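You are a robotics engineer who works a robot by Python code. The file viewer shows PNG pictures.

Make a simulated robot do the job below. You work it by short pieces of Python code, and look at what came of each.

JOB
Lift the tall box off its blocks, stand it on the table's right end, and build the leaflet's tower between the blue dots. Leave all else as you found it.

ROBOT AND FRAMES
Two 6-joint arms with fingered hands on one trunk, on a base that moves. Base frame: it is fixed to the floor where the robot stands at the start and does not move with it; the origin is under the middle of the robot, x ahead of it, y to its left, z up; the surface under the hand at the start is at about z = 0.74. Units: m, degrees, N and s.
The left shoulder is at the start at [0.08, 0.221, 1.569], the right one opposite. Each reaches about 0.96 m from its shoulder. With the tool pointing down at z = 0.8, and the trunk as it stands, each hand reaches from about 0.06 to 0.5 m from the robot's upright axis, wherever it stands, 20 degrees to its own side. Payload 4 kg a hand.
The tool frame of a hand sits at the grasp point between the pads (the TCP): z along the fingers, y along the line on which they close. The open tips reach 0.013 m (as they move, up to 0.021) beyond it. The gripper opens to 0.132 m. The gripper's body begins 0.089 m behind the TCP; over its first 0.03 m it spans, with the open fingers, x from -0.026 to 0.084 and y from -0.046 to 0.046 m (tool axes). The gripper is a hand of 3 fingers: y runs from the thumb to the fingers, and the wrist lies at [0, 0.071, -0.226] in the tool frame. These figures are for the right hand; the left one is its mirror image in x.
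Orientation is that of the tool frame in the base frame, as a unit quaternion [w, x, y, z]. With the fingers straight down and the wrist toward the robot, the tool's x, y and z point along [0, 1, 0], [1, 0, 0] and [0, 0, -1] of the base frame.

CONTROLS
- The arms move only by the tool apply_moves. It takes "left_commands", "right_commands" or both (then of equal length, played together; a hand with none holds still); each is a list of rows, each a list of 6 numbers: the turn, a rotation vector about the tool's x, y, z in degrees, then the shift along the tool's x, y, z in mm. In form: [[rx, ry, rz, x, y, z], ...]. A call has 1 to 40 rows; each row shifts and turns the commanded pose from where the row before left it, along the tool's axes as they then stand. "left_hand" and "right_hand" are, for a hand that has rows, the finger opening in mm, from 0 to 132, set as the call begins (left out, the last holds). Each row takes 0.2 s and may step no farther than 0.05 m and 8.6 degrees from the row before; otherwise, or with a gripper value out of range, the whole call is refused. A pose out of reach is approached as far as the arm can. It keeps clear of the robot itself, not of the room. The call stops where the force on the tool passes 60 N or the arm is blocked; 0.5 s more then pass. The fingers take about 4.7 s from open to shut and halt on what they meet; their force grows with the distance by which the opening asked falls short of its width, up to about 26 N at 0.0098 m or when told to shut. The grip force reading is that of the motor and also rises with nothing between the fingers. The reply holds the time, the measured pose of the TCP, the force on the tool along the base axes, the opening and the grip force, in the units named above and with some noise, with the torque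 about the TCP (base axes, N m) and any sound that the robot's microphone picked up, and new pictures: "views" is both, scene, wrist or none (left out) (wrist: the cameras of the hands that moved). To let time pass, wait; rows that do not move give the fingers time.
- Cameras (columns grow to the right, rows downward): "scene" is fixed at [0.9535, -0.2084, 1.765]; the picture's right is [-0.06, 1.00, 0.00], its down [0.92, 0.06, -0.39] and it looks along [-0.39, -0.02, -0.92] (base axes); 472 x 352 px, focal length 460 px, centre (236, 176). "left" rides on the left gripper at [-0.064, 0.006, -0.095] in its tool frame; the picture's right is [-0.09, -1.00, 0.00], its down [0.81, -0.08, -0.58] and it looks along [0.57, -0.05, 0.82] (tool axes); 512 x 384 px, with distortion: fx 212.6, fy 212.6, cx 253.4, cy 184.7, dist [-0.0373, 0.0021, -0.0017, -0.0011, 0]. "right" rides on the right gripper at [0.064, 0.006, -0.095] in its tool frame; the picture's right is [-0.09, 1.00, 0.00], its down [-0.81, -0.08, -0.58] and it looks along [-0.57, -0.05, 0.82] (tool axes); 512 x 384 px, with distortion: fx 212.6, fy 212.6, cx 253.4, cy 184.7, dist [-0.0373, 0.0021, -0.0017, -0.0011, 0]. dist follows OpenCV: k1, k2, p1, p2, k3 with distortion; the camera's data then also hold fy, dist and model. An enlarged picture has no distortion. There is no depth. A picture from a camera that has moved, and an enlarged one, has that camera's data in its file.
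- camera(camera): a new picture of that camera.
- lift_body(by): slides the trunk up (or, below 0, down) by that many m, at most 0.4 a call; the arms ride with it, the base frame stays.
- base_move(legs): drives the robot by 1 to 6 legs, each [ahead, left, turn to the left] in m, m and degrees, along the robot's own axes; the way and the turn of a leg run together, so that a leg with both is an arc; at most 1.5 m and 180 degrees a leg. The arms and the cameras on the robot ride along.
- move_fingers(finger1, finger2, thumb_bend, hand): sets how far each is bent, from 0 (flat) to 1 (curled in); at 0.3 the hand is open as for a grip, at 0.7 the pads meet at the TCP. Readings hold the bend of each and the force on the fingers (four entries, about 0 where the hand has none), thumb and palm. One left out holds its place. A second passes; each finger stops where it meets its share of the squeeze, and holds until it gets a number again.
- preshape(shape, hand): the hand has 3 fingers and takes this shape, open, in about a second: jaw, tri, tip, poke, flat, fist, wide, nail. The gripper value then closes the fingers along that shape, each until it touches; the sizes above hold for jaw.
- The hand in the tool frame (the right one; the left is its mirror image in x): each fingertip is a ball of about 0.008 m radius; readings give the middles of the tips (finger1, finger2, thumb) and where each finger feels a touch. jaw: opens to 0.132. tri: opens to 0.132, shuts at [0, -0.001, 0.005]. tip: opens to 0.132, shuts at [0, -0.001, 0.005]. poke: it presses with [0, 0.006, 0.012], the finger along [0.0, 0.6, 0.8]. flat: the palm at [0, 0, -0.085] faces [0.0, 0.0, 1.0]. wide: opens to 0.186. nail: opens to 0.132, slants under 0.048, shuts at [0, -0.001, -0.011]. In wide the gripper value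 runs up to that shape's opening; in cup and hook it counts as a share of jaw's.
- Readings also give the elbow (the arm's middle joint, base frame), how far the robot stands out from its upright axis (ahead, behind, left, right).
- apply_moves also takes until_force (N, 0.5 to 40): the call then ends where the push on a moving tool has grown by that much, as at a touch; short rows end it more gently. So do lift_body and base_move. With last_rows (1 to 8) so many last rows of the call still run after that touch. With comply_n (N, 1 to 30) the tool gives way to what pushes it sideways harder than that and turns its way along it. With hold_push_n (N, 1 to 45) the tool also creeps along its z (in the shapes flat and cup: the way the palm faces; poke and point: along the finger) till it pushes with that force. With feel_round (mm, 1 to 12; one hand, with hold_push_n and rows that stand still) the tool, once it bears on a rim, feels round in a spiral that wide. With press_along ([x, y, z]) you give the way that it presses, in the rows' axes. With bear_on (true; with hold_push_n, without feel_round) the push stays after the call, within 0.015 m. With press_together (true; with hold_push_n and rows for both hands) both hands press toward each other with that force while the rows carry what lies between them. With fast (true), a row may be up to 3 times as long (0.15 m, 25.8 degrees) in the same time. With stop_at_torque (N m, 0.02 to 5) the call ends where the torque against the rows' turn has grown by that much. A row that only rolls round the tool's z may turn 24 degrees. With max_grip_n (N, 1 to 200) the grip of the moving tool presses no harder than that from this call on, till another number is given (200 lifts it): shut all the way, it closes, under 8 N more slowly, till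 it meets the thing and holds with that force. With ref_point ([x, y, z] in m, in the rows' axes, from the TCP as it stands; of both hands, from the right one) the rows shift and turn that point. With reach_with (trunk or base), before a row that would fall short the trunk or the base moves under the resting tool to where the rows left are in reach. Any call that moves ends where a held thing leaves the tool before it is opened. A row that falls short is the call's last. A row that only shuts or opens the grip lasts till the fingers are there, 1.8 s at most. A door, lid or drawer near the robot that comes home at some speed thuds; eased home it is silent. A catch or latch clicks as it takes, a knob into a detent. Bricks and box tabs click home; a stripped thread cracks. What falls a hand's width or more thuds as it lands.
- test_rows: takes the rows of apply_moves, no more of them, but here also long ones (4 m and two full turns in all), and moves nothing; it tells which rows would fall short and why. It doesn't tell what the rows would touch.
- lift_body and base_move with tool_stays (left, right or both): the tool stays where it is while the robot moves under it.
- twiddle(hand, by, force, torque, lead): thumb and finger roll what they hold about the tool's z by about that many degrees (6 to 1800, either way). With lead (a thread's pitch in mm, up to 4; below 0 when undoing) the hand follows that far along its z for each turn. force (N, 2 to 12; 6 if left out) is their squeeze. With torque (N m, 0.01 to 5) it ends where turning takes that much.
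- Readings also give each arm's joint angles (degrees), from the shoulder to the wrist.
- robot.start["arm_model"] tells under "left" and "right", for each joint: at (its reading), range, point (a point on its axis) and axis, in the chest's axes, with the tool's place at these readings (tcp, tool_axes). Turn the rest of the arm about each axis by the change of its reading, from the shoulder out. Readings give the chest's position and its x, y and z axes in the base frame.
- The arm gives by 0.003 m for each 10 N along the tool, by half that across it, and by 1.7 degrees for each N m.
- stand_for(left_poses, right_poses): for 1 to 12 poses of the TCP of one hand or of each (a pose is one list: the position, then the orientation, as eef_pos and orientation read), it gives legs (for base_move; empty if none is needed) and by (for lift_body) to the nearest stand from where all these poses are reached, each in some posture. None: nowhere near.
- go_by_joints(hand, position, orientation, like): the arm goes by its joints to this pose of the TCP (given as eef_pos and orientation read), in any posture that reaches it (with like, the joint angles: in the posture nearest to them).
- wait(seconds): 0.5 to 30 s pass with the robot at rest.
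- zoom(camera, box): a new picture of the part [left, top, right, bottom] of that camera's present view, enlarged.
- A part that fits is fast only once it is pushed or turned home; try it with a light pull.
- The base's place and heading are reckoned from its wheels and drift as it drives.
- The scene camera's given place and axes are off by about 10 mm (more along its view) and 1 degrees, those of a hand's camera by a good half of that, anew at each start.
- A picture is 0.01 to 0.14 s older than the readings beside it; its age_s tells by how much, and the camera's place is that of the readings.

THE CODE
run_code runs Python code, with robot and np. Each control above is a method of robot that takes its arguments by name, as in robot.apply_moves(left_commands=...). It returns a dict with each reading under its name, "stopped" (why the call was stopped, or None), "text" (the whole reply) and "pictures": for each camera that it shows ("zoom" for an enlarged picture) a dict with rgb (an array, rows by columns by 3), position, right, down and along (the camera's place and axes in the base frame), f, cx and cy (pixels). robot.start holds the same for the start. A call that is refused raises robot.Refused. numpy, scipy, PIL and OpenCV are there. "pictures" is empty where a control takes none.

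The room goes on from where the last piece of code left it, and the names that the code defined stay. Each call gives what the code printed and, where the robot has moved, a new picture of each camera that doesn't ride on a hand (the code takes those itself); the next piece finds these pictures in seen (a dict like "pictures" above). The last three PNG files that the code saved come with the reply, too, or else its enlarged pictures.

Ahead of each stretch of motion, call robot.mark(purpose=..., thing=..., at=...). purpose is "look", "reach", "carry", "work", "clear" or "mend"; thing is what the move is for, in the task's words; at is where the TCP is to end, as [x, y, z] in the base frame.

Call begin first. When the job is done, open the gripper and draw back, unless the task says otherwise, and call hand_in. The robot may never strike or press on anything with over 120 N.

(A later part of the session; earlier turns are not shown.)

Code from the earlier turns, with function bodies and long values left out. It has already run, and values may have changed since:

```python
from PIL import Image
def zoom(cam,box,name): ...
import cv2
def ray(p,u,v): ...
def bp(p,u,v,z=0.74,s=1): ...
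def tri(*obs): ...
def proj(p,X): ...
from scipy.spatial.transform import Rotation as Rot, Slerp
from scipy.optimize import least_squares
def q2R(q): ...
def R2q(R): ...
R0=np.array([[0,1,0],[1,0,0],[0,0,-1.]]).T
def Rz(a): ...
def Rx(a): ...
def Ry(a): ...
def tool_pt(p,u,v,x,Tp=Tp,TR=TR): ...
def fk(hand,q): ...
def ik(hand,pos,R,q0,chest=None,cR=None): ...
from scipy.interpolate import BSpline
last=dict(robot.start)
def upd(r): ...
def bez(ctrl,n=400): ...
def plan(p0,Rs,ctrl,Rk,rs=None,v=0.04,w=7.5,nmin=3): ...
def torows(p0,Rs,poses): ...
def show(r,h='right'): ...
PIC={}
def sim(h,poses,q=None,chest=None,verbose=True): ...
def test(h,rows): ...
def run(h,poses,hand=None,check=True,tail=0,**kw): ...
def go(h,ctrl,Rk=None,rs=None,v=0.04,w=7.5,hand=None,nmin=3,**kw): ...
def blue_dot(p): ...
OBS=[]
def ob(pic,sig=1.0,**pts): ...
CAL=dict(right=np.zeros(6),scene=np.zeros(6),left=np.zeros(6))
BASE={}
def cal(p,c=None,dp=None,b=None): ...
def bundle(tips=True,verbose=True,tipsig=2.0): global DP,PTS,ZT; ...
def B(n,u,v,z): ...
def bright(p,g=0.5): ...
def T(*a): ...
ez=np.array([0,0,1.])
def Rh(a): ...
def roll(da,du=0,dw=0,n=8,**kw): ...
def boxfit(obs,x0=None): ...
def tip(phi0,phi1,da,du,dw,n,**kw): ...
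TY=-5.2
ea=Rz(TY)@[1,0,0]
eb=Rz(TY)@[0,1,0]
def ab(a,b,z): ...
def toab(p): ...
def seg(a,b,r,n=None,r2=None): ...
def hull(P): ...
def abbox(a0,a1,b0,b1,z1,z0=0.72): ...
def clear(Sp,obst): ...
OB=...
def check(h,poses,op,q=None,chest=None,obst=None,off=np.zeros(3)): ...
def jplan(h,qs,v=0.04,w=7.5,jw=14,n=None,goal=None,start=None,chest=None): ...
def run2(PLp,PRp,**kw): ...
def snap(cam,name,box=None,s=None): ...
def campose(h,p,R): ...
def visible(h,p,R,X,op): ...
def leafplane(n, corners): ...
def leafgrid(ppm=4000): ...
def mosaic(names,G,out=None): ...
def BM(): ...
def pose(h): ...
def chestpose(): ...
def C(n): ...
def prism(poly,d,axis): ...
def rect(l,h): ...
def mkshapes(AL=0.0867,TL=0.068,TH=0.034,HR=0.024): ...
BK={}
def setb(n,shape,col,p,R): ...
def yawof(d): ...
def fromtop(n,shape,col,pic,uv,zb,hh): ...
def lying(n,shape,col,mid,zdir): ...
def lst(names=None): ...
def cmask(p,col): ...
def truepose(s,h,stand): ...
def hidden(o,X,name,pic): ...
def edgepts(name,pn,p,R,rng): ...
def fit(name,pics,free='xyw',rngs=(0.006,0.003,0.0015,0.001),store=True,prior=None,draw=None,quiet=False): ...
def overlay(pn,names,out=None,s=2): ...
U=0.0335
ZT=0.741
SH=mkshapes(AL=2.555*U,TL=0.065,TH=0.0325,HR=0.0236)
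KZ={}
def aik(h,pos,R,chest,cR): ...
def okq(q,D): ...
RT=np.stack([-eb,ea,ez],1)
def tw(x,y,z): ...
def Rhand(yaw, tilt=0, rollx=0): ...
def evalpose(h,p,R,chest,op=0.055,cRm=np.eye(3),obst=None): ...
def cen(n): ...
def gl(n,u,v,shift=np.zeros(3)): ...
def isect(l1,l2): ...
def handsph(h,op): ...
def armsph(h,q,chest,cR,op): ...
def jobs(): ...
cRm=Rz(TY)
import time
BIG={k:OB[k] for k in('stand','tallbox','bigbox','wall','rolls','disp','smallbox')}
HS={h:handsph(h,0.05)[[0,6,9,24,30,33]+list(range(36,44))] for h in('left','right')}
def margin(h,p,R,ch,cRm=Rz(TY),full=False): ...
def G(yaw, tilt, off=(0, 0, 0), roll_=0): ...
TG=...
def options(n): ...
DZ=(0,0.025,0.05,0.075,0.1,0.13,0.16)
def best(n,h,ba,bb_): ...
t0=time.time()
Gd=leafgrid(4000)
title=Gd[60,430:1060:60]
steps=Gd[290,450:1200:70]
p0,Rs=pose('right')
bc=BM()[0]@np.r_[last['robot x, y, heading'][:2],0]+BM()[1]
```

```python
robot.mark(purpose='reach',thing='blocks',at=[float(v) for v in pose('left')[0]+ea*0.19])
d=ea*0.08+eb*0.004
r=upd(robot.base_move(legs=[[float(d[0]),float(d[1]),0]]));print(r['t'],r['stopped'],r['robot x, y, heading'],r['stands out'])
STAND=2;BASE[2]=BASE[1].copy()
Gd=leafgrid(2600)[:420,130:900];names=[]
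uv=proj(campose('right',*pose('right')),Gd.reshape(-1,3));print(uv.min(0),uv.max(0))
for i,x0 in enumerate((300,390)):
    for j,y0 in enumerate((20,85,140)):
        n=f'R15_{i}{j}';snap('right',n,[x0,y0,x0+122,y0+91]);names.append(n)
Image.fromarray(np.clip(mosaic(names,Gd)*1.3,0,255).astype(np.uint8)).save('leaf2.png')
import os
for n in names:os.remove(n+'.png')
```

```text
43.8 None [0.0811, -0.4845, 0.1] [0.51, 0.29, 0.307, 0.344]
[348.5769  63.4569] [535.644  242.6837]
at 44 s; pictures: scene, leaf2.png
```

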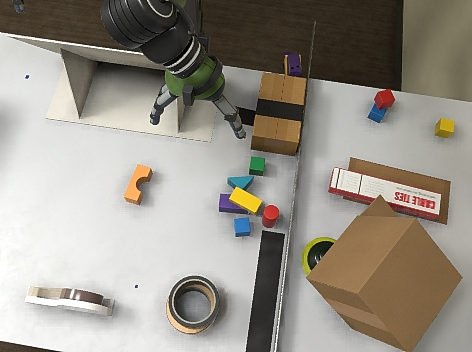

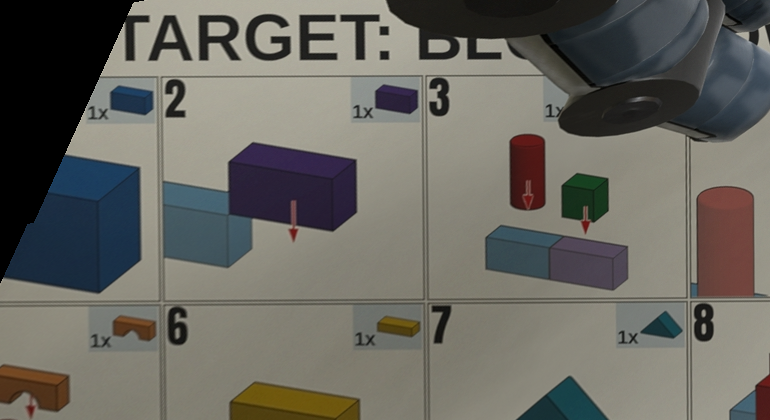

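```python
r=upd(robot.base_move(legs=[[0.108,0.002,-5.3]]));print(r['t'],r['stopped'],r['robot x, y, heading'],r['stands out']);show(r);show(r,'left')
STAND=3;BASE[3]=BASE[1].copy()
def zoomon(cam,name,X,pad=14,minw=86):
    c_=C('S0') if cam=='scene' else campose(cam,*pose(cam));W,H=(472,352) if cam=='scene' else (512,384)
    uv=proj(c_,X);lo,hi=uv.min(0)-pad,uv.max(0)+pad;m=(lo+hi)/2;w=min(W,max(minw,hi[0]-lo[0],(hi[1]-lo[1])*W/H));h_=w*H/W
    if not(0<m[0]<W and 0<m[1]<H):print(name,'out of view',m);return None
    m=np.clip(m,[w/2,h_/2],[W-w/2,H-h_/2]);snap(cam,name,[int(max(0,m[0]-w/2)),int(max(0,m[1]-h_/2)),int(m[0]+w/2),int(m[1]+h_/2)]);os.remove(name+'.png');return name
def verts(*names):return np.vstack([SH[BK[n]['shape']]['V']@BK[n]['R'].T+BK[n]['p'] for n in names])
def dots(cam,tag):
    for k in('T_dotA','T_dotB','T_dotC'):
        if not visible(cam,*pose(cam),PTS[k][None],last[cam+'_opening'])[0][0]:continue
        n=zoomon(cam,tag+k[1:],PTS[k][None]);p=PIC[n];a=p['rgb'].astype(float);m=(a[...,2]-a[...,0]>25)&(a[...,2]-a[...,1]>25)
        nn,lab,stt,ce=cv2.connectedComponentsWithStats(m.astype(np.uint8))
        if nn<2:continue
        i=1+np.argmax(stt[1:,4]);e=bp(C(n),*(ce[i]+.5),ZT)-PTS[k];print(n,stt[i,4],e)
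        if np.linalg.norm(e)<0.02:OBS.append((n,k,ce[i][0]+.5,ce[i][1]+.5,1.0))
dots('right','R16');dots('left','L16')
zoomon('left','L16_blk',verts('roof','plank','purple','bluecube','cyl'));zoomon('left','L16_arch',verts('arch'));zoomon('right','R16_arch',verts('arch'));zoomon('right','R16_half',verts('half'))
for n in('L16_blk','L16_arch','R16_arch'):
    if n in PIC:overlay(n,[])
```

```text
45.9 None [0.1852, -0.4865, -5.4] [0.51, 0.29, 0.307, 0.344]
t 45.9 stopped None
  eef_pos [0.4287, -0.7453, 1.0569]
  orientation [0.045, -0.124, 0.991, 0.003]
  contact_force [0.0, -1.7, -0.7]
  wrist_torque [0.01, 0.02, 0.0]
  opening 0.1107
  grasp_force 0.1
  finger forces [0.0, 0.0, 0.0, 0.0, 0.0, 0.1]
  fingertips [[0.0122, 0.0621, 0.0057], [-0.0119, 0.0632, 0.0045], [-0.0002, -0.0639, 0.0042]]
  joint angles [-17.5, -36.6, 0.0, 138.9, -40.1, -94.1, -96.3]
  elbow [0.0552, -0.7497, 1.2446]
  chest [0.1843, -0.4851, 1.5685] base [0.1852, -0.4865, -5.4]
t 45.9 stopped None
  eef_pos [0.6869, -0.3334, 1.0621]
  orientation [0.001, 0.99, -0.133, 0.045]
  contact_force [0.9, -0.3, 0.1]
  wrist_torque [0.0, 0.04, -0.01]
  opening 0.132
  grasp_force 0.2
  finger forces [0.1, 0.0, 0.0, 0.1, 0.0, 0.0]
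  fingertips [[-0.0125, 0.0738, 0.0052], [0.0113, 0.0738, 0.0041], [0.0005, -0.0737, 0.0041]]
  joint angles [-13.6, 2.1, 0.0, 109.5, -42.4, -104.7, -98.2]
  elbow [0.3372, -0.2898, 1.1961]
  chest [0.1843, -0.4851, 1.5685] base [0.1852, -0.4865, -5.4]
R16_dotA 91 [-0.0014  0.     -0.0006]
R16_dotC 228 [-0.0019  0.0002 -0.0006]
L16_dotA 309 [-0.0018 -0.0017 -0.0006]
L16_dotC 341 [-0.0019 -0.0031 -0.0006]
L16_blk out of view [356.2581 -38.2377]
L16_arch out of view [155.5864 -20.8964]
at 46 s; pictures: scene, R16_arch.png
```

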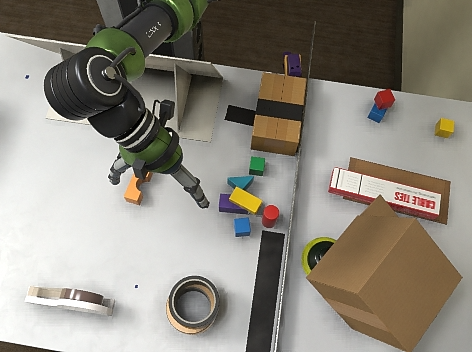

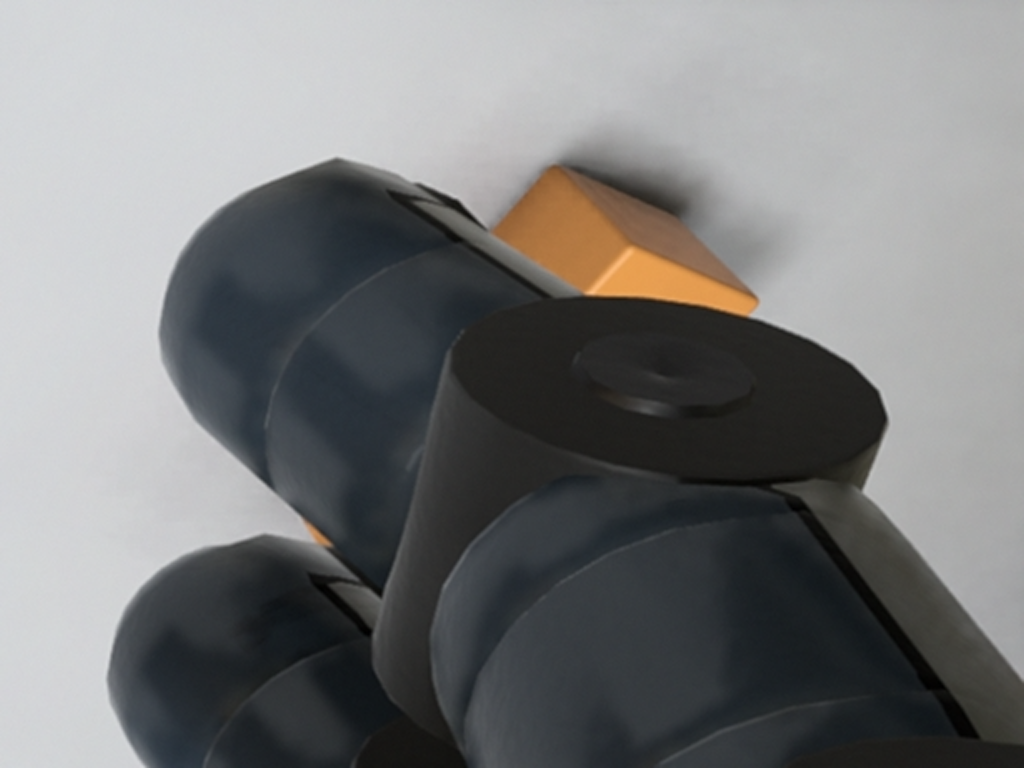

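```python
ob('R16_arch',2,a1=(629,243),a2=(761,299))
zt_=ZT;bundle(True,False);print(CAL['left']);ZT=zt_
CH0,CR0=chestpose();print(toab(CH0),yawof(CR0[:,0]))
fit('half',['R16_half','R14_green'])
def desc(R):
    y=yawof(R[:,1])-TY;t=Rot.from_matrix((Rz(y+TY)@R0).T@R).as_euler('XYZ',degrees=True);return f'y{y:.0f}'
DZ=(0,0.025,0.05,0.075,0.1)
for n,h in[('bluebar','left'),('plank','left'),('purple','left'),('green','left'),('yellow','left'),('arch','right'),('pair','left')]:
    print('==',n)
    for t,picks,places,g_ in options(n):
        s=f'{t}: '
        for tag,Ls in(('pick',picks),('place',[(tw(*TG[n]),R) for R in places])):
            for p,R in Ls:
                m=[margin(h,p+R@g_[0],R@g_[1],CH0-ez*dz,CR0) for dz in DZ]
                if max(m)>0.3:s+=f'{tag} {desc(R@g_[1])}['+''.join('.' if x<0.1 else str(min(9,int(x*5))) for x in m)+'] '
        print(s)
```

```text
cost 30.61820340821734 right [ 0.0015 -0.0037 -0.0083  0.0005  0.004  -0.0034] [0.0004 0.0005 0.0008 0.0014 0.0013 0.0014] 
scene [ 0.0023  0.0019  0.0064  0.0027  0.0149 -0.0169] ZT 0.741478293148981 0.0009524578525712219 {1: array([ 0.001 , -0.0031, -0.0005]), 2: array([ 0.0012, -0.0033, -0.0005]), 3: array([ 0.003 , -0.0023, -0.0006])}
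[ 0.0047  0.0006 -0.0023 -0.0082  0.0078 -0.0021]
[ 0.2304 -0.4685  1.5685] -5.304246076162267
half ab [ 0.9236 -0.6582  0.7578] xyaw 52.6 z [ 0.795 -0.607  0.   ] moved mm [-0.8  0.7  0. ] n [85, 85] res mm 0.39
== bluebar
-30: pick y-110[5762.] place y-0[..05.] 
-20: pick y-110[...12] pick y70[....5] place y-0[..261] place y180[..51.] 
-10: pick y-110[57997] pick y70[...63] place y-0[..072] place y180[043..] 
0: pick y-110[99999] pick y70[..483] place y-0[...34] place y180[631..] 
10: pick y-110[55555] pick y70[..583] place y-0[....2] place y180[42...] 
20: pick y70[..494] place y180[31...] 
30: pick y70[...85] 
== plank
-10: pick y160[211..] pick y-20[973..] place y-0[73...] place y180[99841] 
0: pick y160[43200] pick y-20[963..] place y-0[62...] place y180[99740] 
10: pick y160[65310] pick y-20[952..] place y-0[52...] place y180[9973.] 
== purple
-30: pick y4[..62.] place y-0[...13] 
-20: pick y4[.731.] place y-0[...14] place y180[....2] 
-10: pick y4[562..] place y-0[....5] place y180[..33.] 
0: pick y4[862..] place y180[.440.] 
10: pick y184[21...] pick y4[852..] place y180[242..] 
20: pick y184[5310.] pick y4[451..] place y180[421..] 
30: pick y184[620..] pick y4[.61..] 
== green
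-30: pick y-88[42...] place y-0[..461] place y90[2....] place y180[....2] 
-20: pick y-88[20...] pick y92[11111] place y-0[..483] place y90[431..] place y180[..151] 
-10: pick y92[33333] place y-0[..085] place y90[863..] place y180[.653.] 
0: pick y92[53221] place y-0[...18] place y90[7851.] place y180[8641.] place y-90[...15] 
10: pick y92[631..] place y90[.5741] place y180[653..] place y-90[..172] 
20: pick y92[641..] place y90[..084] place y180[541..] place y-90[..540] 
30: pick y92[1530.] place y180[22...] place y-90[..21.] 
== yellow
-30: pick y175[...49] place y-0[.6951] place y180[...44] 
-20: pick y175[....7] pick y-95[....6] place y-0[.6973] place y180[.4852] 
-10: pick y-95[...31] place y-0[.3984] place y180[98740] 
0: place y-0[..383] place y180[9762.] 
10: pick y-95[...25] place y-0[...14] place y180[8641.] 
20: pick y-95[....4] pick y-5[...29] place y180[7530.] 
30: pick y-5[...79] place y180[532..] 
== arch
(0, 35): place y-90[29963] place y90[210..] 
(180, 35): place y90[..3..] place y-90[211..] 
(0, 45): place y-90[..186] 
(180, 45): 
(0, 55): pick y-8[.21..] 
(180, 55): 
== pair
0: pick y-164[640..] place y-90[..2..] 
180: pick y16[..261] place y90[1....]
at 46 s; pictures: none, as the robot has not moved
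```

```python
def det(h,p,R,dzs,tag=''):
    s=tag+' '+desc(R)+': '
    for dz in dzs:
        m,q,cl=margin(h,p,R,CH0-ez*dz,CR0,True)
        if q is not None:s+=f'[{dz} e{q[3]:.0f} w{q[5]:.0f} r{q[6]:.0f} c{cl*1000:.0f}] '
    print(s)
b=BK['arch']
for t in(40,45,50,55):
    g_=G(0,-t,(0,0,.017));det('right',b['p']+b['R']@g_[0],b['R']@g_[1],(0,0.015,0.03,0.045,0.06),f'pick {t}')
    g2=G(180,t,(0,0,.017));det('right',b['p']+b['R']@g2[0],b['R']@g2[1],(-0.015,0,0.015),f'pick {t}')
    for gg in(g_,g2):
      for k in(0,180):R=RT@Rz(k);det('right',tw(*TG['arch'])+R@gg[0],R@gg[1],(0,0.05,0.1,0.15),f'   place {90-t} from {"far" if (R@gg[1])[:,2]@ea<0 else "near"}')
for TA,TB in((0.655,-0.555),(0.675,-0.555),(0.675,-0.53)):
  for y,sg in((0,1),(180,-1)):
    g_=G(y,15*sg,(0,-.002,.02));det('left',tw(*TG['pair'])+RT@g_[0],RT@g_[1],(-0.015,0,0.02,0.04,0.06),f'pair {TA} {TB}')
TA,TB=0.655,-0.555
```

```text
pick 40 y-8: [0.045 e18 w-80 r-24 c32] [0.06 e35 w-86 r-16 c3] 
pick 40 y172: [0 e33 w-23 r64 c-27] [0.015 e43 w-17 r65 c-37] 
   place 50 from far y-90: [0.05 e41 w-99 r106 c63] [0.1 e58 w-107 r115 c32] [0.15 e70 w-113 r123 c-16] 
   place 50 from near y90: [0 e78 w-84 r-16 c6] [0.05 e89 w-89 r-23 c-6] [0.1 e100 w-94 r-30 c-18] [0.15 e109 w-99 r-36 c-26] 
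   place 50 from far y90: [0.1 e45 w-121 r-87 c60] [0.15 e59 w-131 r-94 c11] 
   place 50 from near y-90: [0 e86 w-33 r51 c-0] [0.05 e98 w-38 r62 c-3] [0.1 e108 w-43 r71 c-13] [0.15 e117 w-50 r78 c-25] 
pick 45 y-8: [0.045 e32 w-83 r-13 c14] [0.06 e41 w-86 r-8 c-4] 
pick 45 y172: [-0.015 e30 w-20 r52 c-17] [0 e41 w-14 r49 c-27] [0.015 e49 w-10 r44 c-35] 
   place 45 from far y-90: [0.05 e23 w-96 r103 c60] [0.1 e49 w-108 r115 c46] [0.15 e63 w-114 r124 c1] 
   place 45 from near y90: [0 e75 w-83 r-9 c-7] [0.05 e88 w-88 r-16 c-16] [0.1 e98 w-93 r-23 c-28] [0.15 e108 w-97 r-30 c-38] 
   place 45 from far y90: [0.1 e31 w-118 r-87 c62] [0.15 e51 w-130 r-95 c29] 
   place 45 from near y-90: [0 e84 w-28 r39 c-16] [0.05 e96 w-32 r54 c-18] [0.1 e107 w-37 r64 c-23] [0.15 e116 w-43 r73 c-34] 
pick 50 y-8: [0.03 e26 w-79 r-10 c35] [0.045 e38 w-84 r-5 c14] [0.06 e46 w-87 r-1 c-2] 
pick 50 y172: [-0.015 e37 w-13 r29 c-12] [0 e46 w-9 r14 c-20] [0.015 e53 w-7 r-11 c-28] 
   place 40 from far y-90: [0.1 e37 w-107 r114 c53] [0.15 e55 w-115 r124 c19] 
   place 40 from near y90: [0 e73 w-83 r-2 c-20] [0.05 e85 w-88 r-10 c-27] [0.1 e96 w-92 r-17 c-39] [0.15 e106 w-96 r-24 c-50] 
   place 40 from far y90: [0.15 e40 w-129 r-95 c51] 
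   place 40 from near y-90: [0 e82 w-24 r23 c-30] [0.05 e94 w-26 r42 c-33] [0.1 e105 w-31 r56 c-35] [0.15 e115 w-36 r66 c-39] 
pick 55 y-8: [0.03 e32 w-81 r-2 c34] [0.045 e42 w-85 r2 c16] [0.06 e49 w-88 r5 c0] 
pick 55 y172: [-0.015 e42 w-11 r-10 c-8] [0 e49 w-10 r-33 c-14] [0.015 e56 w-11 r-53 c-21] 
   place 35 from far y-90: [0.15 e45 w-115 r123 c40] 
   place 35 from near y90: [0 e69 w-83 r6 c-33] [0.05 e83 w-88 r-3 c-40] [0.1 e94 w-91 r-10 c-51] [0.15 e104 w-95 r-18 c-60] 
   place 35 from far y90: [0.15 e22 w-124 r-93 c42] 
   place 35 from near y-90: [0 e78 w-22 r3 c-43] [0.05 e91 w-22 r25 c-46] [0.1 e102 w-25 r43 c-48] [0.15 e112 w-29 r57 c-50] 
pair 0.655 -0.555 y-90: [0.04 e32 w-87 r-18 c28] [0.06 e43 w-93 r-21 c10] 
pair 0.655 -0.555 y90: [-0.015 e44 w-24 r83 c18] [0 e51 w-27 r91 c9] [0.02 e58 w-30 r98 c3] [0.04 e65 w-34 r103 c-2] [0.06 e71 w-37 r107 c-9] 
pair 0.675 -0.555 y-90: [0.04 e23 w-83 r-17 c40] [0.06 e38 w-90 r-22 c28] 
pair 0.675 -0.555 y90: [-0.015 e39 w-25 r78 c33] [0 e47 w-27 r86 c27] [0.02 e55 w-31 r94 c15] [0.04 e62 w-34 r100 c3] [0.06 e68 w-38 r104 c-8] 
pair 0.675 -0.53 y-90: [0.02 e16 w-77 r-15 c51] [0.04 e36 w-87 r-21 c28] [0.06 e46 w-92 r-25 c20] 
pair 0.675 -0.53 y90: [-0.015 e44 w-28 r78 c27] [0 e51 w-30 r85 c22] [0.02 e59 w-33 r91 c13] [0.04 e65 w-37 r96 c2] [0.06 e71 w-40 r100 c-9]
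at 46 s; pictures: none, as the robot has not moved
```

```python
TA,TB=0.665,-0.555
from scipy.spatial import cKDTree
def surf(shape):
    s=SH[shape]
    if 'S' not in s:
        P_=[]
        for F in s['F']:
            if len(F)==4:
                for u in np.linspace(0,1,int(np.linalg.norm(F[1]-F[0])/.0015)+2):
                    P_.append(np.linspace(F[0]+(F[1]-F[0])*u,F[3]+(F[2]-F[3])*u,int(np.linalg.norm(F[3]-F[0])/.0015)+2))
            else:
                for i in range(len(F)):
                    for u in np.linspace(0,1,int(np.linalg.norm(F[i]-F[i-1])/.0015)+2):P_.append(np.linspace(F.mean(0),F[i-1]+(F[i]-F[i-1])*u,18))
        s['S']=cKDTree(np.vstack(P_));s['H']=hull(s['V'])
    return s
def bclear(h,p,R,op,skip=(),lim=0.02,A=None):
    A=handsph(h,op) if A is None else A;X=A[:,:3]@R.T+p;o={}
    for n,b in BK.items():
        if n in skip or np.linalg.norm(b['p']-p)>0.4:continue
        s=surf(b['shape']);Y=(X-b['p'])@b['R'];d=s['S'].query(Y)[0]*np.sign((Y@s['H'][:,:3].T+s['H'][:,3]).max(1))-A[:,3]
        if d.min()<lim:o[n]=round(float(d.min())*1000,1)
    return o
bb_=BK['bluecube'];red_stage=(bb_['p']+bb_['R']@[0,-U-0.002,0],bb_['R'].copy());print(toab(red_stage[0]))
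keep=dict(BK['redcube']);BK['redcube'].update(p=red_stage[0],R=red_stage[1])
b=BK['purple']
for y,t in((-90,0),(-90,10),(-90,-10),(90,0),(90,20)):
    for off in(-0.014,-0.018):
        g_=G(y,t,(off,0,.021));p,R=b['p']+b['R']@g_[0],b['R']@g_[1];print(desc(R),t,off,bclear('left',p,R,0.042,('purple','plank')))
b=BK['plank']
for y in(-90,90):
    g_=G(y,0,(-0.003,0,.011));p,R=b['p']+b['R']@g_[0],b['R']@g_[1];print('plank',desc(R),bclear('left',p,R,0.046,('plank',)));det('left',p,R,(0.02,0.035))
for y in(0,180):
    g_=G(y,0,(0,0,.018));p,R=red_stage[0]+red_stage[1]@g_[0],red_stage[1]@g_[1];print('red stage',bclear('left',p,R,0.05,('redcube',)));det('left',p,R,(0.02,0.035))
BK['redcube']=keep
for n,ys in(('redcube',(0,90,180,270)),('bluebar',(90,270))):
    b=BK[n]
    for y in ys:g_=G(y,0,(0,0,.018));det('left',b['p']+b['R']@g_[0],b['R']@g_[1],(0.035,),n)
for n,off in(('bluebar',0),('bluebar',.012),('purple',-.016),('purple',.016),('green',0)):
    for y in(90,270):g_=G(y,0,(off,0,.02));det('left',tw(*TG[n])+RT@g_[0],RT@g_[1],(0.02,0.035,0.05,0.075,0.1),f'place {n} {off}')
b=BK['roof']
for t in(-20,0,20):
  for ro in(-15,0,15):det('left',b['p']+b['R']@[0,.003,.013],Rhand(14.2,t,ro),(0,0.02,0.035),f'roof {t} {ro}')
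```

```text
[ 0.7032 -0.1247  0.741 ]
y4 0 -0.014 {'bluecube': -2.3, 'roof': 2.1}
y4 0 -0.018 {'bluecube': 1.2, 'roof': 3.7}
y4 10 -0.014 {'bluecube': 0.7, 'roof': 3.4}
y4 10 -0.018 {'bluecube': 4.2, 'roof': 5.2}
y4 -10 -0.014 {'bluecube': -4.6, 'roof': 0.5}
y4 -10 -0.018 {'bluecube': -1.3, 'roof': 1.9}
y184 0 -0.014 {'bluecube': 8.8, 'roof': -3.9}
y184 0 -0.018 {'bluecube': 12.7, 'roof': -1.8}
y184 20 -0.014 {'bluecube': 2.2, 'cyl': 16.8, 'roof': -7.0}
y184 20 -0.018 {'bluecube': 5.4, 'cyl': 16.5, 'roof': -6.4}
plank y-20 {'bluecube': 4.5, 'purple': 3.0, 'roof': 12.0}
 y-20: [0.02 e61 w-102 r-31 c42] [0.035 e66 w-105 r-32 c29] 
plank y160 {'bluecube': 9.4, 'purple': 5.4, 'roof': 3.7}
 y160: [0.02 e80 w-48 r108 c21] [0.035 e83 w-50 r111 c19] 
red stage {'bluecube': 9.6, 'cyl': 8.7}
 y106: [0.02 e38 w-72 r60 c26] [0.035 e46 w-75 r63 c26] 
red stage {'bluecube': 9.6}
 y-74: [0.02 e40 w-71 r-63 c52] [0.035 e47 w-74 r-66 c39] 
redcube y115: [0.035 e42 w-103 r19 c130] 
redcube y-155: [0.035 e67 w-68 r89 c105] 
redcube y-65: [0.035 e75 w-40 r-136 c72] 
redcube y25: [0.035 e53 w-92 r-52 c94] 
bluebar y-110: [0.035 e66 w-33 r134 c83] 
bluebar y70: 
place bluebar 0 y-0: [0.075 e25 w-94 r27 c68] [0.1 e40 w-102 r31 c36] 
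place bluebar 0 y180: [0.02 e48 w-39 r-106 c26] [0.035 e54 w-42 r-110 c21] [0.05 e59 w-44 r-113 c16] [0.075 e66 w-48 r-118 c-5] [0.1 e73 w-52 r-121 c-25] 
place bluebar 0.012 y-0: [0.1 e37 w-101 r31 c42] 
place bluebar 0.012 y180: [0.02 e46 w-39 r-104 c29] [0.035 e52 w-42 r-108 c24] [0.05 e57 w-44 r-111 c18] [0.075 e65 w-49 r-116 c-3] [0.1 e71 w-53 r-120 c-23] 
place purple -0.016 y-0: 
place purple -0.016 y180: [0.02 e34 w-39 r-95 c42] [0.035 e42 w-42 r-101 c35] [0.05 e49 w-45 r-105 c26] [0.075 e57 w-49 r-111 c4] [0.1 e65 w-54 r-115 c-17] 
place purple 0.016 y-0: 
place purple 0.016 y180: [0.035 e31 w-41 r-94 c46] [0.05 e40 w-44 r-100 c36] [0.075 e50 w-49 r-106 c13] [0.1 e58 w-54 r-111 c-10] 
place green 0 y-0: [0.1 e36 w-102 r36 c60] 
place green 0 y180: [0.02 e47 w-45 r-104 c47] [0.035 e53 w-48 r-108 c37] [0.05 e57 w-51 r-111 c29] [0.075 e64 w-55 r-115 c12] [0.1 e71 w-59 r-118 c-8] 
roof -20 -15 y19: [0 e59 w-89 r-28 c16] [0.02 e66 w-94 r-27 c16] [0.035 e70 w-96 r-26 c15] 
roof -20 0 y14: [0 e42 w-97 r-25 c33] [0.02 e51 w-103 r-25 c32] [0.035 e57 w-106 r-25 c19] 
roof -20 15 y9: [0.035 e25 w-105 r-24 c44] 
roof 0 -15 y14: [0 e67 w-87 r-5 c14] [0.02 e73 w-91 r-5 c5] [0.035 e77 w-93 r-5 c3] 
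roof 0 0 y14: [0 e52 w-98 r-4 c37] [0.02 e59 w-103 r-4 c29] [0.035 e64 w-106 r-4 c19] 
roof 0 15 y14: [0.02 e29 w-104 r-3 c50] [0.035 e39 w-111 r-3 c31] 
roof 20 -15 y9: [0 e62 w-88 r19 c13] [0.02 e68 w-92 r18 c7] [0.035 e73 w-95 r18 c3] 
roof 20 0 y14: [0 e45 w-97 r18 c41] [0.02 e54 w-102 r17 c25] [0.035 e59 w-106 r17 c15] 
roof 20 15 y19: [0.035 e31 w-108 r18 c45]
at 46 s; pictures: none, as the robot has not moved
```

```python
TA,TB=0.655,-0.54
for n,off,z,ts in(('bluebar',0,.02,(0,)),('purple',.017,.021,(0,5,10)),('cyl',0,.05,(0,)),('green',0,.02,(0,10)),('yellow',0,.02,(0,15,25)),('plank',0,.011,(0,)),('roof',0,.013,(0,))):
    for t in ts:g_=G(90,t,(off,0,z));det('left',tw(*TG[n])+RT@g_[0],RT@g_[1],(0,0.035,0.06,0.08,0.1,0.12),f'{n} t{t}')
for n,z in(('bluebar',.02),('cyl',.05),('green',.02)):
    for y,t in((0,0),(0,10),(180,0)):g_=G(y,t,(0,0,z));det('left',tw(*TG[n])+RT@g_[0],RT@g_[1],(0.02,0.035,0.05),f'{n} t{t}')
for n,off,z,t in(('purple',-.017,.021,7),('yellow',0,.02,20)):g_=G(270,t,(off,0,z));det('left',tw(*TG[n])+RT@g_[0],RT@g_[1],(0.02,0.035,0.05),f'{n} t{t}')
b=BK['bluebar'];g_=G(180,0,(0,0,.02));det('left',b['p']+b['R']@g_[0],b['R']@g_[1],(0.035,),'pick bar')
b=BK['yellow']
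for t in(0,15,25,30):g_=G(-90,t,(0,0,.02));det('left',b['p']+b['R']@g_[0],b['R']@g_[1],(0.06,0.08,0.1,0.12,0.16),f'pick yellow {t}')
g_=G(0,15,(0,-.002,.02));det('left',tw(*TG['pair'])+RT@g_[0],RT@g_[1],(0.025,0.035,0.045),'pair')
```

```text
bluebar t0 y-0: [0.06 e26 w-93 r26 c71] [0.08 e39 w-100 r29 c48] [0.1 e47 w-105 r31 c22] [0.12 e54 w-110 r33 c9] 
purple t0 y-0: [0.12 e32 w-99 r36 c47] 
purple t5 y-0: [0.12 e17 w-94 r37 c71] 
purple t10 y-0: 
cyl t0 y-0: [0 e28 w-94 r27 c115] [0.035 e46 w-105 r31 c71] [0.06 e55 w-110 r33 c56] [0.08 e60 w-114 r35 c39] [0.1 e65 w-118 r37 c19] [0.12 e69 w-121 r38 c2] 
green t0 y-0: [0.06 e22 w-92 r32 c96] [0.08 e36 w-100 r35 c69] [0.1 e45 w-106 r37 c42] [0.12 e51 w-110 r40 c25] 
green t10 y-0: [0.1 e28 w-102 r43 c75] [0.12 e39 w-109 r45 c44] 
yellow t0 y-0: [0.035 e29 w-97 r33 c100] [0.06 e42 w-104 r37 c76] [0.08 e49 w-109 r39 c60] [0.1 e55 w-113 r41 c38] [0.12 e60 w-116 r43 c21] 
yellow t15 y-0: [0.08 e22 w-103 r46 c101] [0.1 e35 w-111 r48 c75] [0.12 e43 w-116 r50 c48] 
yellow t25 y-0: 
plank t0 y-0: [0 e49 w-107 r35 c116] [0.035 e59 w-114 r39 c85] [0.06 e65 w-119 r41 c65] [0.08 e69 w-122 r43 c50] [0.1 e73 w-125 r44 c29] [0.12 e76 w-128 r46 c10] 
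roof t0 y-0: [0 e55 w-111 r37 c118] [0.035 e64 w-118 r40 c89] [0.06 e69 w-122 r42 c70] [0.08 e73 w-125 r44 c49] [0.1 e76 w-128 r46 c30] [0.12 e79 w-131 r48 c10] 
bluebar t0 y-90: [0.05 e28 w-87 r-38 c56] 
bluebar t10 y-90: [0.035 e33 w-84 r-28 c48] [0.05 e41 w-89 r-31 c34] 
bluebar t0 y90: [0.02 e49 w-50 r90 c42] [0.035 e54 w-53 r94 c29] [0.05 e59 w-55 r97 c16] 
cyl t0 y-90: [0.02 e45 w-97 r-43 c79] [0.035 e51 w-101 r-44 c64] [0.05 e56 w-104 r-46 c51] 
cyl t10 y-90: [0.02 e54 w-96 r-35 c58] [0.035 e58 w-99 r-37 c49] [0.05 e63 w-102 r-39 c40] 
cyl t0 y90: [0.02 e69 w-60 r103 c52] [0.035 e72 w-62 r105 c40] [0.05 e76 w-64 r107 c29] 
green t0 y-90: 
green t10 y-90: [0.035 e23 w-87 r-24 c72] [0.05 e35 w-92 r-28 c61] 
green t0 y90: [0.02 e51 w-49 r102 c55] [0.035 e56 w-52 r105 c42] [0.05 e61 w-54 r108 c29] 
purple t7 y180: [0.02 e48 w-35 r-101 c24] [0.035 e54 w-37 r-105 c14] [0.05 e59 w-40 r-109 c10] 
yellow t20 y180: [0.02 e71 w-34 r-116 c34] [0.035 e75 w-37 r-118 c27] [0.05 e79 w-39 r-119 c20] 
pick bar y-20: [0.035 e57 w-64 r-82 c73] 
pick yellow 0 y-5: [0.16 e35 w-79 r-75 c41] 
pick yellow 15 y-5: [0.08 e20 w-58 r-51 c87] [0.1 e36 w-64 r-59 c87] [0.12 e45 w-68 r-63 c87] [0.16 e58 w-75 r-70 c87] 
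pick yellow 25 y-5: [0.06 e23 w-51 r-37 c86] [0.08 e38 w-56 r-46 c86] [0.1 e47 w-60 r-52 c86] [0.12 e54 w-63 r-56 c82] [0.16 e65 w-68 r-63 c71] 
pick yellow 30 y-5: [0.06 e29 w-50 r-33 c86] [0.08 e41 w-54 r-41 c86] [0.1 e49 w-57 r-47 c74] [0.12 e56 w-60 r-51 c65] [0.16 e67 w-65 r-58 c54] 
pair y-90: [0.025 e28 w-83 r-16 c32] [0.035 e35 w-87 r-19 c26] [0.045 e41 w-90 r-21 c17]
at 46 s; pictures: none, as the robot has not moved
```

```python
TA,TB=0.655,-0.535
HELD={}
def chk(h,poses,op,chest=None,skip=(),other=None,verbose=False):
    c,cR=chestpose();c=c if chest is None else chest;m={};Q=[];Ds=[];oh='left' if h=='right' else 'right'
    def note(k,v,i):
        if k not in m or v<m[k][0]:m[k]=(round(v),i+1)
    for i,(p,R) in enumerate(poses):
        q,D=aik(h,p,R,c,cR)
        if q is None:print('row',i+1,'out of reach',D);continue
        Q.append(q);Ds.append(D);S_=armsph(h,q,c,cR,op)
        if verbose:print(i+1,toab(p),q.round(0))
        for k,v in clear(S_,OB).items():note(k,v*1000,i)
        hn=[HELD[x][0] for x in HELD]
        for k,v in bclear(h,p,R,op,tuple(skip)+tuple(hn)).items():note(k,v,i)
        if h in HELD:
            n,tp,tR=HELD[h];V=surf(BK[n]['shape'])['S'].data[::23]@tR.T+tp;A=np.c_[V,np.zeros(len(V))]
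            for k,v in bclear(h,p,R,op,hn,A=A).items():note('held-'+k,v,i)
            for k,v in clear(np.c_[V@R.T+p,np.zeros(len(V))],OB).items():note('held-'+k,v*1000,i)
        qo=last[oh+'_joint angles'] if other is None else aik(oh,*other[min(i,len(other)-1)],c,cR)[0];So=armsph(oh,qo,c,cR,0.1)
        note('arm',(np.linalg.norm(S_[:,None,:3]-So[None,:,:3],axis=2)-S_[:,None,3]-So[None,:,3]).min()*1000,i)
    Q=np.array(Q);print(h,len(poses),'rows Dmax',round(max(Ds),4),'w',Q[:,5].min().round(),Q[:,5].max().round(),'r',Q[:,6].min().round(),Q[:,6].max().round(),'dq',np.abs(np.diff(Q,axis=0)).max().round() if len(Q)>1 else 0,'clear mm',{k:v for k,v in m.items() if v[0]<35})
def grip(n,g_):b=BK[n];return b['p']+b['R']@g_[0],b['R']@g_[1]
def back(P_,d,up=0):return P_[0]-P_[1][:,2]*d+ez*up,P_[1]
chs=CH0-ez*0.035
gR=G(180,0,(0,0,.018));hl=back(grip('redcube',gR),0.05);pl,Rl0=pose('left');pl=pl-ez*.035
cl_=[ab(0.68,-0.1,1.0),ab(0.48,0.12,0.96),hl[0]+ez*0.06,hl[0]]
PL=plan(pl,Rl0,cl_,[hl[1]])
gA=G(0,-47,(0,0.0005,.0168));hr=back(grip('arch',gA),0.02,0.04);pr,Rr0=pose('right');pr=pr-ez*.035
cr_=[ab(0.60,-0.68,1.02),ab(0.64,-0.52,0.90),hr[0]]
PR=plan(pr,Rr0,cr_,[hr[1]],w=8)
chk('left',PL,0.09,chs,other=PR);chk('right',PR,0.11,chs,other=PL);chk('right',[grip('arch',gA)],0.105,chs,other=PL,verbose=True)
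```

```text
left 20 rows Dmax 0.5756 w -104.0 -48.0 r -145.0 -99.0 dq 6.0 clear mm {}
right 18 rows Dmax 0.666 w -127.0 -93.0 r -98.0 -0.0 dq 9.0 clear mm {'stand': (18, 18)}
1 [ 0.6085 -0.3913  0.7615] [-21.  19.   0.  27.  51. -80. -13.]
right 1 rows Dmax 0.7153 w -80.0 -80.0 r -13.0 -13.0 dq 0 clear mm {'table': (1, 1), 'stand': (27, 1), 'arch': (6, 1)}
at 46 s; pictures: none, as the robot has not moved
```

```python
def vfk(h,Q,c,cR):
    K=KZ[h];N=len(Q);R=np.tile(cR,(N,1,1));t=np.tile(c,(N,1));pts=[]
    if 'p' not in K:K['p']=fk(h,np.zeros(7))[0]
    for i in range(7):
        p=K['pts'][i];pts.append(R@p+t)
        if i==2:continue
        a=K['ax'][i]/np.linalg.norm(K['ax'][i]);Kx=np.array([[0,-a[2],a[1]],[a[2],0,-a[0]],[-a[1],a[0],0]]);th=np.radians(Q[:,i])[:,None,None]
        Ri=np.eye(3)+np.sin(th)*Kx+(1-np.cos(th))*(Kx@Kx);t=t+np.einsum('nij,nj->ni',R,p-Ri@p);R=R@Ri
    return R@K['p']+t,R@K['R'],np.stack(pts,1)
def vsph(h,Q,c,cR,A):
    p,R,pts=vfk(h,Q,c,cR);X=np.einsum('nij,kj->nki',R,A[:,:3])+p[:,None];W=pts[:,5];d=pts[:,3]-W;d/=np.linalg.norm(d,axis=1)[:,None]
    ar=W[:,None]+np.array([0,.04,.08,.11,.14,.17,.2,.24,.29,.34])[None,:,None]*d[:,None]
    return p,R,np.concatenate([X,ar],1),np.r_[A[:,3],.063,.05,.05,.042,.042,.042,.042,.058,.058,.058]
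def opath(h,goal,op,lift=0.05,app=0.03,start=None,chest=None,ldir=None,adir=None,cl=0.04,m=4,v=0.042,w=8.2,skip=(),otherq=None):
    c,cR=chestpose();c=c if chest is None else chest;p0,Rs=start or pose(h);pg,Rg=goal;ldir=ez if ldir is None else ldir;adir=ez if adir is None else adir
    I=lambda p,R:aik(h,p,R,c,cR)[0]
    head=[I(p0,Rs)]+([I(p0+ldir*lift*.5,Rs),I(p0+ldir*lift*1.2,Rs)] if lift else []);tail=([I(pg+adir*app,Rg)] if app else [])+[I(pg,Rg)]
    for q in head[2:]+tail[:-1]:q[5]=max(q[5],-112.5)
    n=len(head)+m+len(tail);k=3;Bm=BSpline.design_matrix(np.linspace(0,1,44),np.r_[np.zeros(k),np.linspace(0,1,n-k+1),np.ones(k)],k).toarray()
    A=handsph(h,op)[[0,4,6,9,12,16,18,21,24,28,30,33]+list(range(36,44))]
    if h in HELD:
        nm,tp,tR=HELD[h];V=SH[BK[nm]['shape']]['V'];lo,hi=V.min(0),V.max(0);V=np.array([[x,y,z] for x in(lo[0],0,hi[0]) for y in(lo[1],hi[1]) for z in(lo[2],hi[2])]);A=np.vstack([A,np.c_[V@tR.T+tp,np.zeros(len(V))]])
    obs=list(OB.values())+[hull(verts(n_) if BK[n_]['shape'] not in('cyl','half') else verts(n_)[::3]) for n_ in BK if n_ not in skip and n_ not in[HELD[x][0] for x in HELD]]
    E=np.vstack(obs);st_=np.cumsum([0]+[len(o) for o in obs])[:-1];oh='left' if h=='right' else 'right'
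    So=armsph(oh,last[oh+'_joint angles'] if otherq is None else otherq,c,cR,0.1)[[0,6,24,30]+list(range(36,62))];idx=[0,1,3,4,5,6]
    lo=np.array([-102,-60,0,22,-160,-111.5,-166]);hi=np.array([102,120,0,143,160,-14,166]);lo=np.minimum(lo,np.minimum(head[0],tail[-1]))
    def ctrl(x):
        M_=np.zeros((m,7));M_[:,idx]=x.reshape(m,6);return np.vstack([head,M_,tail])
    def dist(Q):
        p,R,X,rr=vsph(h,Q,c,cR,A);d=np.maximum.reduceat(X@E[:,:3].T+E[:,3],st_,axis=2)-rr[None,:,None]
        return p,R,np.c_[d.min(1),(np.linalg.norm(X[:,::2,None]-So[None,None,:,:3],axis=3)-rr[None,::2,None]-So[:,3]).min((1,2))-0.02]
    d0=dist(np.array([head[0],tail[-1]]))[2]
    def f(x):
        Q=Bm@ctrl(x);p,R,d=dist(Q);need=np.minimum(cl,np.minimum(d0[0]+0.3*np.linalg.norm(p-p[0],axis=1)[:,None],d0[1]+0.3*np.linalg.norm(p-p[-1],axis=1)[:,None]))
        return np.r_[np.diff(p,axis=0).ravel(),0.08*np.diff(R,axis=0).ravel(),0.001*np.diff(Q,axis=0).ravel(),5*np.maximum(0,need-d).max(1),0.03*np.maximum(0,np.maximum(lo-Q,Q-hi)).max(1)]
    x0=np.linspace(head[-1],tail[0],m+2)[1:-1];x0[:,3]+=8*np.sin(np.linspace(0,np.pi,m+2)[1:-1])
    s=least_squares(f,x0[:,idx].ravel(),max_nfev=40,x_scale=10)
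    return jplan(h,ctrl(s.x),v=v,w=w,goal=goal,start=(p0,Rs),chest=c)
gA=G(0,-47,(0,0.003,.018));hr=back(grip('arch',gA),0.02,0.04)
t0=time.time()
PR=opath('right',hr,0.11,lift=0,start=(pr,Rr0),chest=chs,otherq=aik('left',*hl,chs,CR0)[0])
PL=opath('left',hl,0.09,lift=0,start=(pl,Rl0),chest=chs);print(time.time()-t0)
chk('left',PL,0.09,chs,other=PR);chk('right',PR,0.11,chs,other=PL,verbose=True);chk('right',[grip('arch',gA)],0.105,chs,other=PL)
A=handsph('right',.1);p,R=grip('arch',gA);print('camera above table',(A[39,:3]@R.T+p)[2]-ZT-A[39,3]);print([toab(p).round(2).tolist() for p,R in PL[::2]])
```

```text
1.3201689720153809
left 18 rows Dmax 0.5756 w -104.0 -48.0 r -142.0 -99.0 dq 8.0 clear mm {}
1 [ 0.5015 -0.6991  1.0173] [-16. -34.   0. 137. -39. -96. -96.]
2 [ 0.5102 -0.6857  1.0077] [ -16.  -30.    0.  134.  -36. -100.  -94.]
3 [ 0.5237 -0.6657  0.9926] [ -15.  -26.    0.  130.  -31. -104.  -90.]
4 [ 0.5369 -0.6455  0.9774] [ -14.  -22.    0.  125.  -26. -108.  -84.]
5 [ 0.5482 -0.6251  0.9628] [ -13.  -19.    0.  120.  -21. -110.  -78.]
6 [ 0.5566 -0.6043  0.9491] [ -12.  -16.    0.  116.  -14. -111.  -71.]
7 [ 0.5625 -0.5839  0.936 ] [ -12.  -15.    0.  112.   -8. -112.  -63.]
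8 [ 0.5669 -0.5643  0.9234] [ -12.  -13.    0.  108.   -2. -111.  -55.]
9 [ 0.5707 -0.5459  0.9109] [ -13.  -12.    0.  104.    4. -111.  -48.]
10 [ 0.5749 -0.5284  0.8984] [ -13.  -10.    0.   99.   10. -111.  -40.]
11 [ 0.5794 -0.5108  0.8863] [ -14.   -8.    0.   94.   15. -110.  -32.]
12 [ 0.5842 -0.4924  0.8755] [ -15.   -6.    0.   89.   21. -109.  -25.]
13 [ 0.5892 -0.4733  0.8667] [ -16.   -3.    0.   84.   27. -107.  -18.]
14 [ 0.5942 -0.4541  0.8598] [ -17.   -1.    0.   79.   33. -105.  -11.]
15 [ 0.5989 -0.4358  0.8531] [ -18.    0.    0.   74.   39. -102.   -6.]
16 [ 0.6033 -0.4187  0.844 ] [-18.   3.   0.  68.  45. -99.  -1.]
17 [ 0.6061 -0.4083  0.8315] [-19.   5.   0.  63.  49. -96.   1.]
18 [ 0.6064 -0.406   0.8187] [-19.   6.   0.  58.  49. -94.   0.]
right 18 rows Dmax 0.6636 w -112.0 -94.0 r -96.0 1.0 dq 8.0 clear mm {'stand': (18, 18)}
right 1 rows Dmax 0.7129 w -81.0 -81.0 r -12.0 -12.0 dq 0 clear mm {'table': (3, 1), 'stand': (22, 1), 'arch': (6, 1)}
camera above table 0.12779240648849824
[[0.71, -0.26, 1.02], [0.67, -0.22, 1.0], [0.61, -0.16, 0.98], [0.56, -0.1, 0.96], [0.51, -0.05, 0.94], [0.45, 0.0, 0.92], [0.4, 0.06, 0.89], [0.35, 0.12, 0.88], [0.3, 0.16, 0.86]]
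at 46 s; pictures: none, as the robot has not moved
```

```python
def mark(purpose,thing,p):
    M,t=BM();robot.mark(purpose=purpose,thing=thing,at=[round(float(v),4) for v in M.T@(np.array(p)-t)])
def show(r,h='right'):
    p,R=pose(h);ex={k:r[k] for k in r if k not in robot.start and 'allow a turn' not in k and 'touch' not in k and not k.startswith('stopped') and not('mean force' in k and not k.startswith(h))}
    print(h,'t',r.get('t'),'stop',r.get('stopped') and r['stopped'][:70],'ab',toab(p),'F',r.get(h+'_contact_force'),'op',r.get(h+'_opening'),'ff',r.get(h+'_finger forces'),'q',np.round(r.get(h+'_joint angles')).tolist(),'chest z',r['chest position'][2],ex)
def err(h,goal):
    p,R=pose(h);print('  err mm',(toab(p-goal[0])*1000).round(1),'deg',toab(np.degrees(Rot.from_matrix(R@goal[1].T).as_rotvec())).round(1))
def trunk(by,**kw):
    r=upd(robot.lift_body(by=float(by),**kw));show(r,'left');show(r,'right');return r
NP=[20]
def look(h,*names,scene=False,pad=14):
    NP[0]+=1;out=[zoomon(h,f'{h[0].upper()}{NP[0]}',verts(*names),pad)] if h else []
    if scene:out.append(zoomon('scene',f'S{NP[0]}',verts(*names),6,79))
    return [o for o in out if o]
mark('reach','red cube and arch',grip('redcube',gR)[0])
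trunk(-0.035)
r=run2(PL,PR,left_hand=56,right_hand=106);err('left',hl);err('right',hr)
pl_=look('left','redcube','bluebar');fit('redcube',pl_);fit('bluebar',pl_,store=False)
pr_=look('right','arch');fit('arch',pr_)
Image.fromarray(np.hstack([overlay(pl_[0],['redcube','bluebar'],'t',1),overlay(pr_[0],['arch'],'t',1)])).save('t.png')
```

```text
left t 46.9 stop None ab [ 0.7196 -0.2716  1.0274] F [-0.2, 0.4, 0.2] op 0.132 ff [0.0, 0.0, 0.1, 0.1, 0.0, 0.0] q [-14.0, 2.0, 0.0, 110.0, -42.0, -105.0, -98.0] chest z 1.5334 {}
right t 46.9 stop None ab [ 0.4977 -0.7057  1.0219] F [0.1, -0.3, -0.8] op 0.1107 ff [0.0, 0.0, 0.1, 0.0, 0.1, 0.0] q [-17.0, -37.0, 0.0, 139.0, -40.0, -94.0, -96.0] chest z 1.5334 {}
left t 51.9 stop None ab [0.2953 0.1621 0.8467] F [-0.8, 0.6, 0.3] op 0.0554 ff [0.1, 0.0, 0.0, 0.0, 0.0, 0.0] q [88.0, -4.0, 0.0, 86.0, -23.0, -48.0, -143.0] chest z 1.5336 {}
right t 51.9 stop None ab [ 0.6058 -0.4049  0.817 ] F [-0.9, -0.2, -0.6] op 0.1063 ff [0.0, 0.1, 0.0, 0.1, 0.0, 0.0] q [-20.0, 5.0, 0.0, 60.0, 50.0, -93.0, 1.0] chest z 1.5336 {}
  err mm [-0.6  0.9 -0.3] deg [-0.2 -0.1 -0.2]
  err mm [-0.6  1.1 -1.7] deg [-0.1 -0.1 -0. ]
redcube ab [0.2961 0.1615 0.7745] xyaw 114.9 z [0. 0. 1.] moved mm [0.2 0.4 0. ] n [84] res mm 0.08
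bluebar ab [0.3024 0.1657 0.741 ] xyaw 160.2 z [0. 0. 1.] moved mm [3.6 4.9 0. ] n [45] res mm 0.04
arch ab [ 0.6131 -0.3695  0.7578] xyaw -8.1 z [-0.142 -0.99   0.   ] moved mm [1.9 2.1 0. ] n [158] res mm 0.22
at 52 s; pictures: scene, t.png
```

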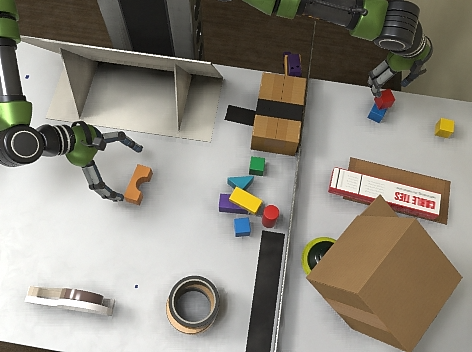

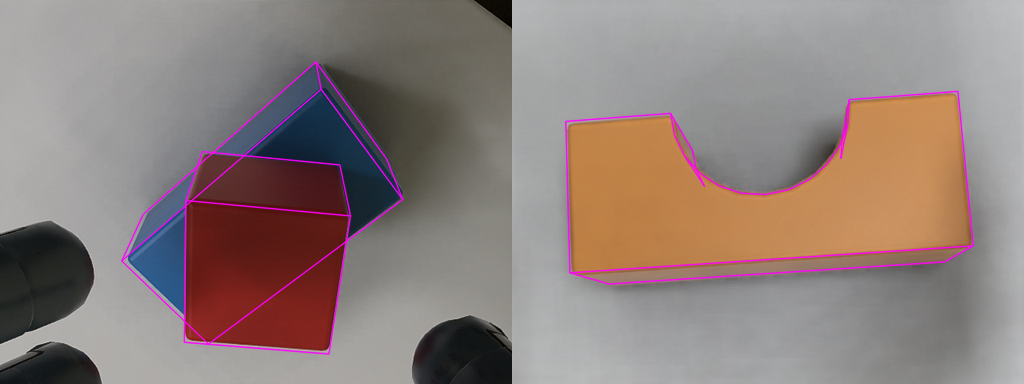

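```python
def addobs(name,pics,tag):
    b=BK[name];V=SH[b['shape']]['V'];lo,hi=V.min(0),V.max(0);V=np.array([[x,y,z] for x in(lo[0],hi[0]) for y in(lo[1],hi[1]) for z in(lo[2],hi[2])])[[0,3,5,6]]
    for pn in pics:
        keep=(b['p'],b['R']);fit(name,[pn],quiet=True);p,R=fit(name,[pn],'xyzuvw',(0.0015,0.001),store=False,prior=[.01,.01,.003,.01,.01,.1,1],quiet=True);b['p'],b['R']=keep
        c_=C(pn);X=V@R.T+p;sg=0.0003*c_['f']/np.linalg.norm(p-c_['position'])
        for i,(x,uv) in enumerate(zip(X,proj(c_,X))):OBS.append((pn,('T_' if x[2]<ZT+.008 else '')+f'{tag}{i}',uv[0],uv[1],max(sg,0.5)))
OBS[:]=[o for o in OBS if not(o[1] in('a1','a2','a3','a4','a5','a6','T_a2','T_a3') or o[0] in('R2_in',) or (o[0]=='Z7' and o[1]!='b1'))]
addobs('arch',['R0_arch','R2_arch','R4_arch','R11_arch','L12_arch','S2_arch']+pr_,'A');addobs('redcube',['S14_left']+pl_,'RC')
bundle(True,False);print(CAL['left']);print({k:(v[:3]*1000).round(1).tolist()+np.degrees(v[3:]).round(2).tolist() for k,v in DP.items()});ZT=0.741
fit('arch',['S2_arch'],store=False);fit('arch',pr_);fit('redcube',['S14_left'],store=False);fit('redcube',pl_);
```

```text
cost 35.557503358138504 right [ 0.0015 -0.0034 -0.0085  0.0003  0.0041 -0.0037] [0.0004 0.0004 0.0007 0.0013 0.0012 0.0014] 
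scene [ 0.0025  0.0019  0.0063  0.0028  0.0147 -0.0172] ZT 0.7412691588152133 0.0008113970285497543 {1: array([ 0.0009, -0.0034, -0.0006]), 2: array([ 0.0012, -0.0033, -0.0005]), 3: array([ 0.0014, -0.0031, -0.0002])}
[ 0.0049  0.0008 -0.0023 -0.0086  0.0082 -0.0024]
{('left', 0.0): [0.0, -0.1, -0.0, -0.03, -0.02, 0.0], ('left', 27.8): [-0.1, -0.0, 0.1, -0.04, 0.01, -0.01], ('left', 31.5): [0.0, 0.0, 0.2, -0.01, -0.01, 0.01], ('left', 45.9): [0.2, 0.2, 0.0, 0.07, -0.08, 0.04], ('left', 51.9): [0.1, 0.1, 0.0, 0.01, -0.01, 0.01], ('right', 0.0): [0.1, 0.2, 0.0, -0.01, -0.02, 0.03], ('right', 5.5): [0.1, -0.3, -0.3, 0.02, 0.06, -0.01], ('right', 10.6): [-0.2, 0.2, -0.2, 0.07, 0.07, -0.02], ('right', 27.8): [0.0, 0.0, -0.1, 0.02, -0.02, -0.02], ('right', 31.5): [-0.2, -0.0, -0.1, -0.03, 0.11, 0.04], ('right', 41.7): [0.2, -0.0, 0.1, -0.02, -0.11, 0.02], ('right', 45.9): [0.1, -0.1, 0.1, -0.03, -0.07, -0.01], ('right', 51.9): [-0.4, -0.2, 0.2, -0.02, 0.06, 0.01]}
arch ab [ 0.6106 -0.3715  0.7578] xyaw -7.8 z [-0.136 -0.991  0.   ] moved mm [-2.5 -2.   0. ] n [146] res mm 0.14
arch ab [ 0.6116 -0.3705  0.7578] xyaw -8.1 z [-0.141 -0.99   0.   ] moved mm [-1.5 -1.   0. ] n [159] res mm 0.23
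redcube ab [0.2954 0.1612 0.7745] xyaw 115.2 z [0. 0. 1.] moved mm [-0.7 -0.3  0. ] n [84] res mm 0.11
redcube ab [0.2946 0.1611 0.7745] xyaw 115.0 z [0. 0. 1.] moved mm [-1.5 -0.4  0. ] n [84] res mm 0.07
at 52 s; pictures: none, as the robot has not moved
```

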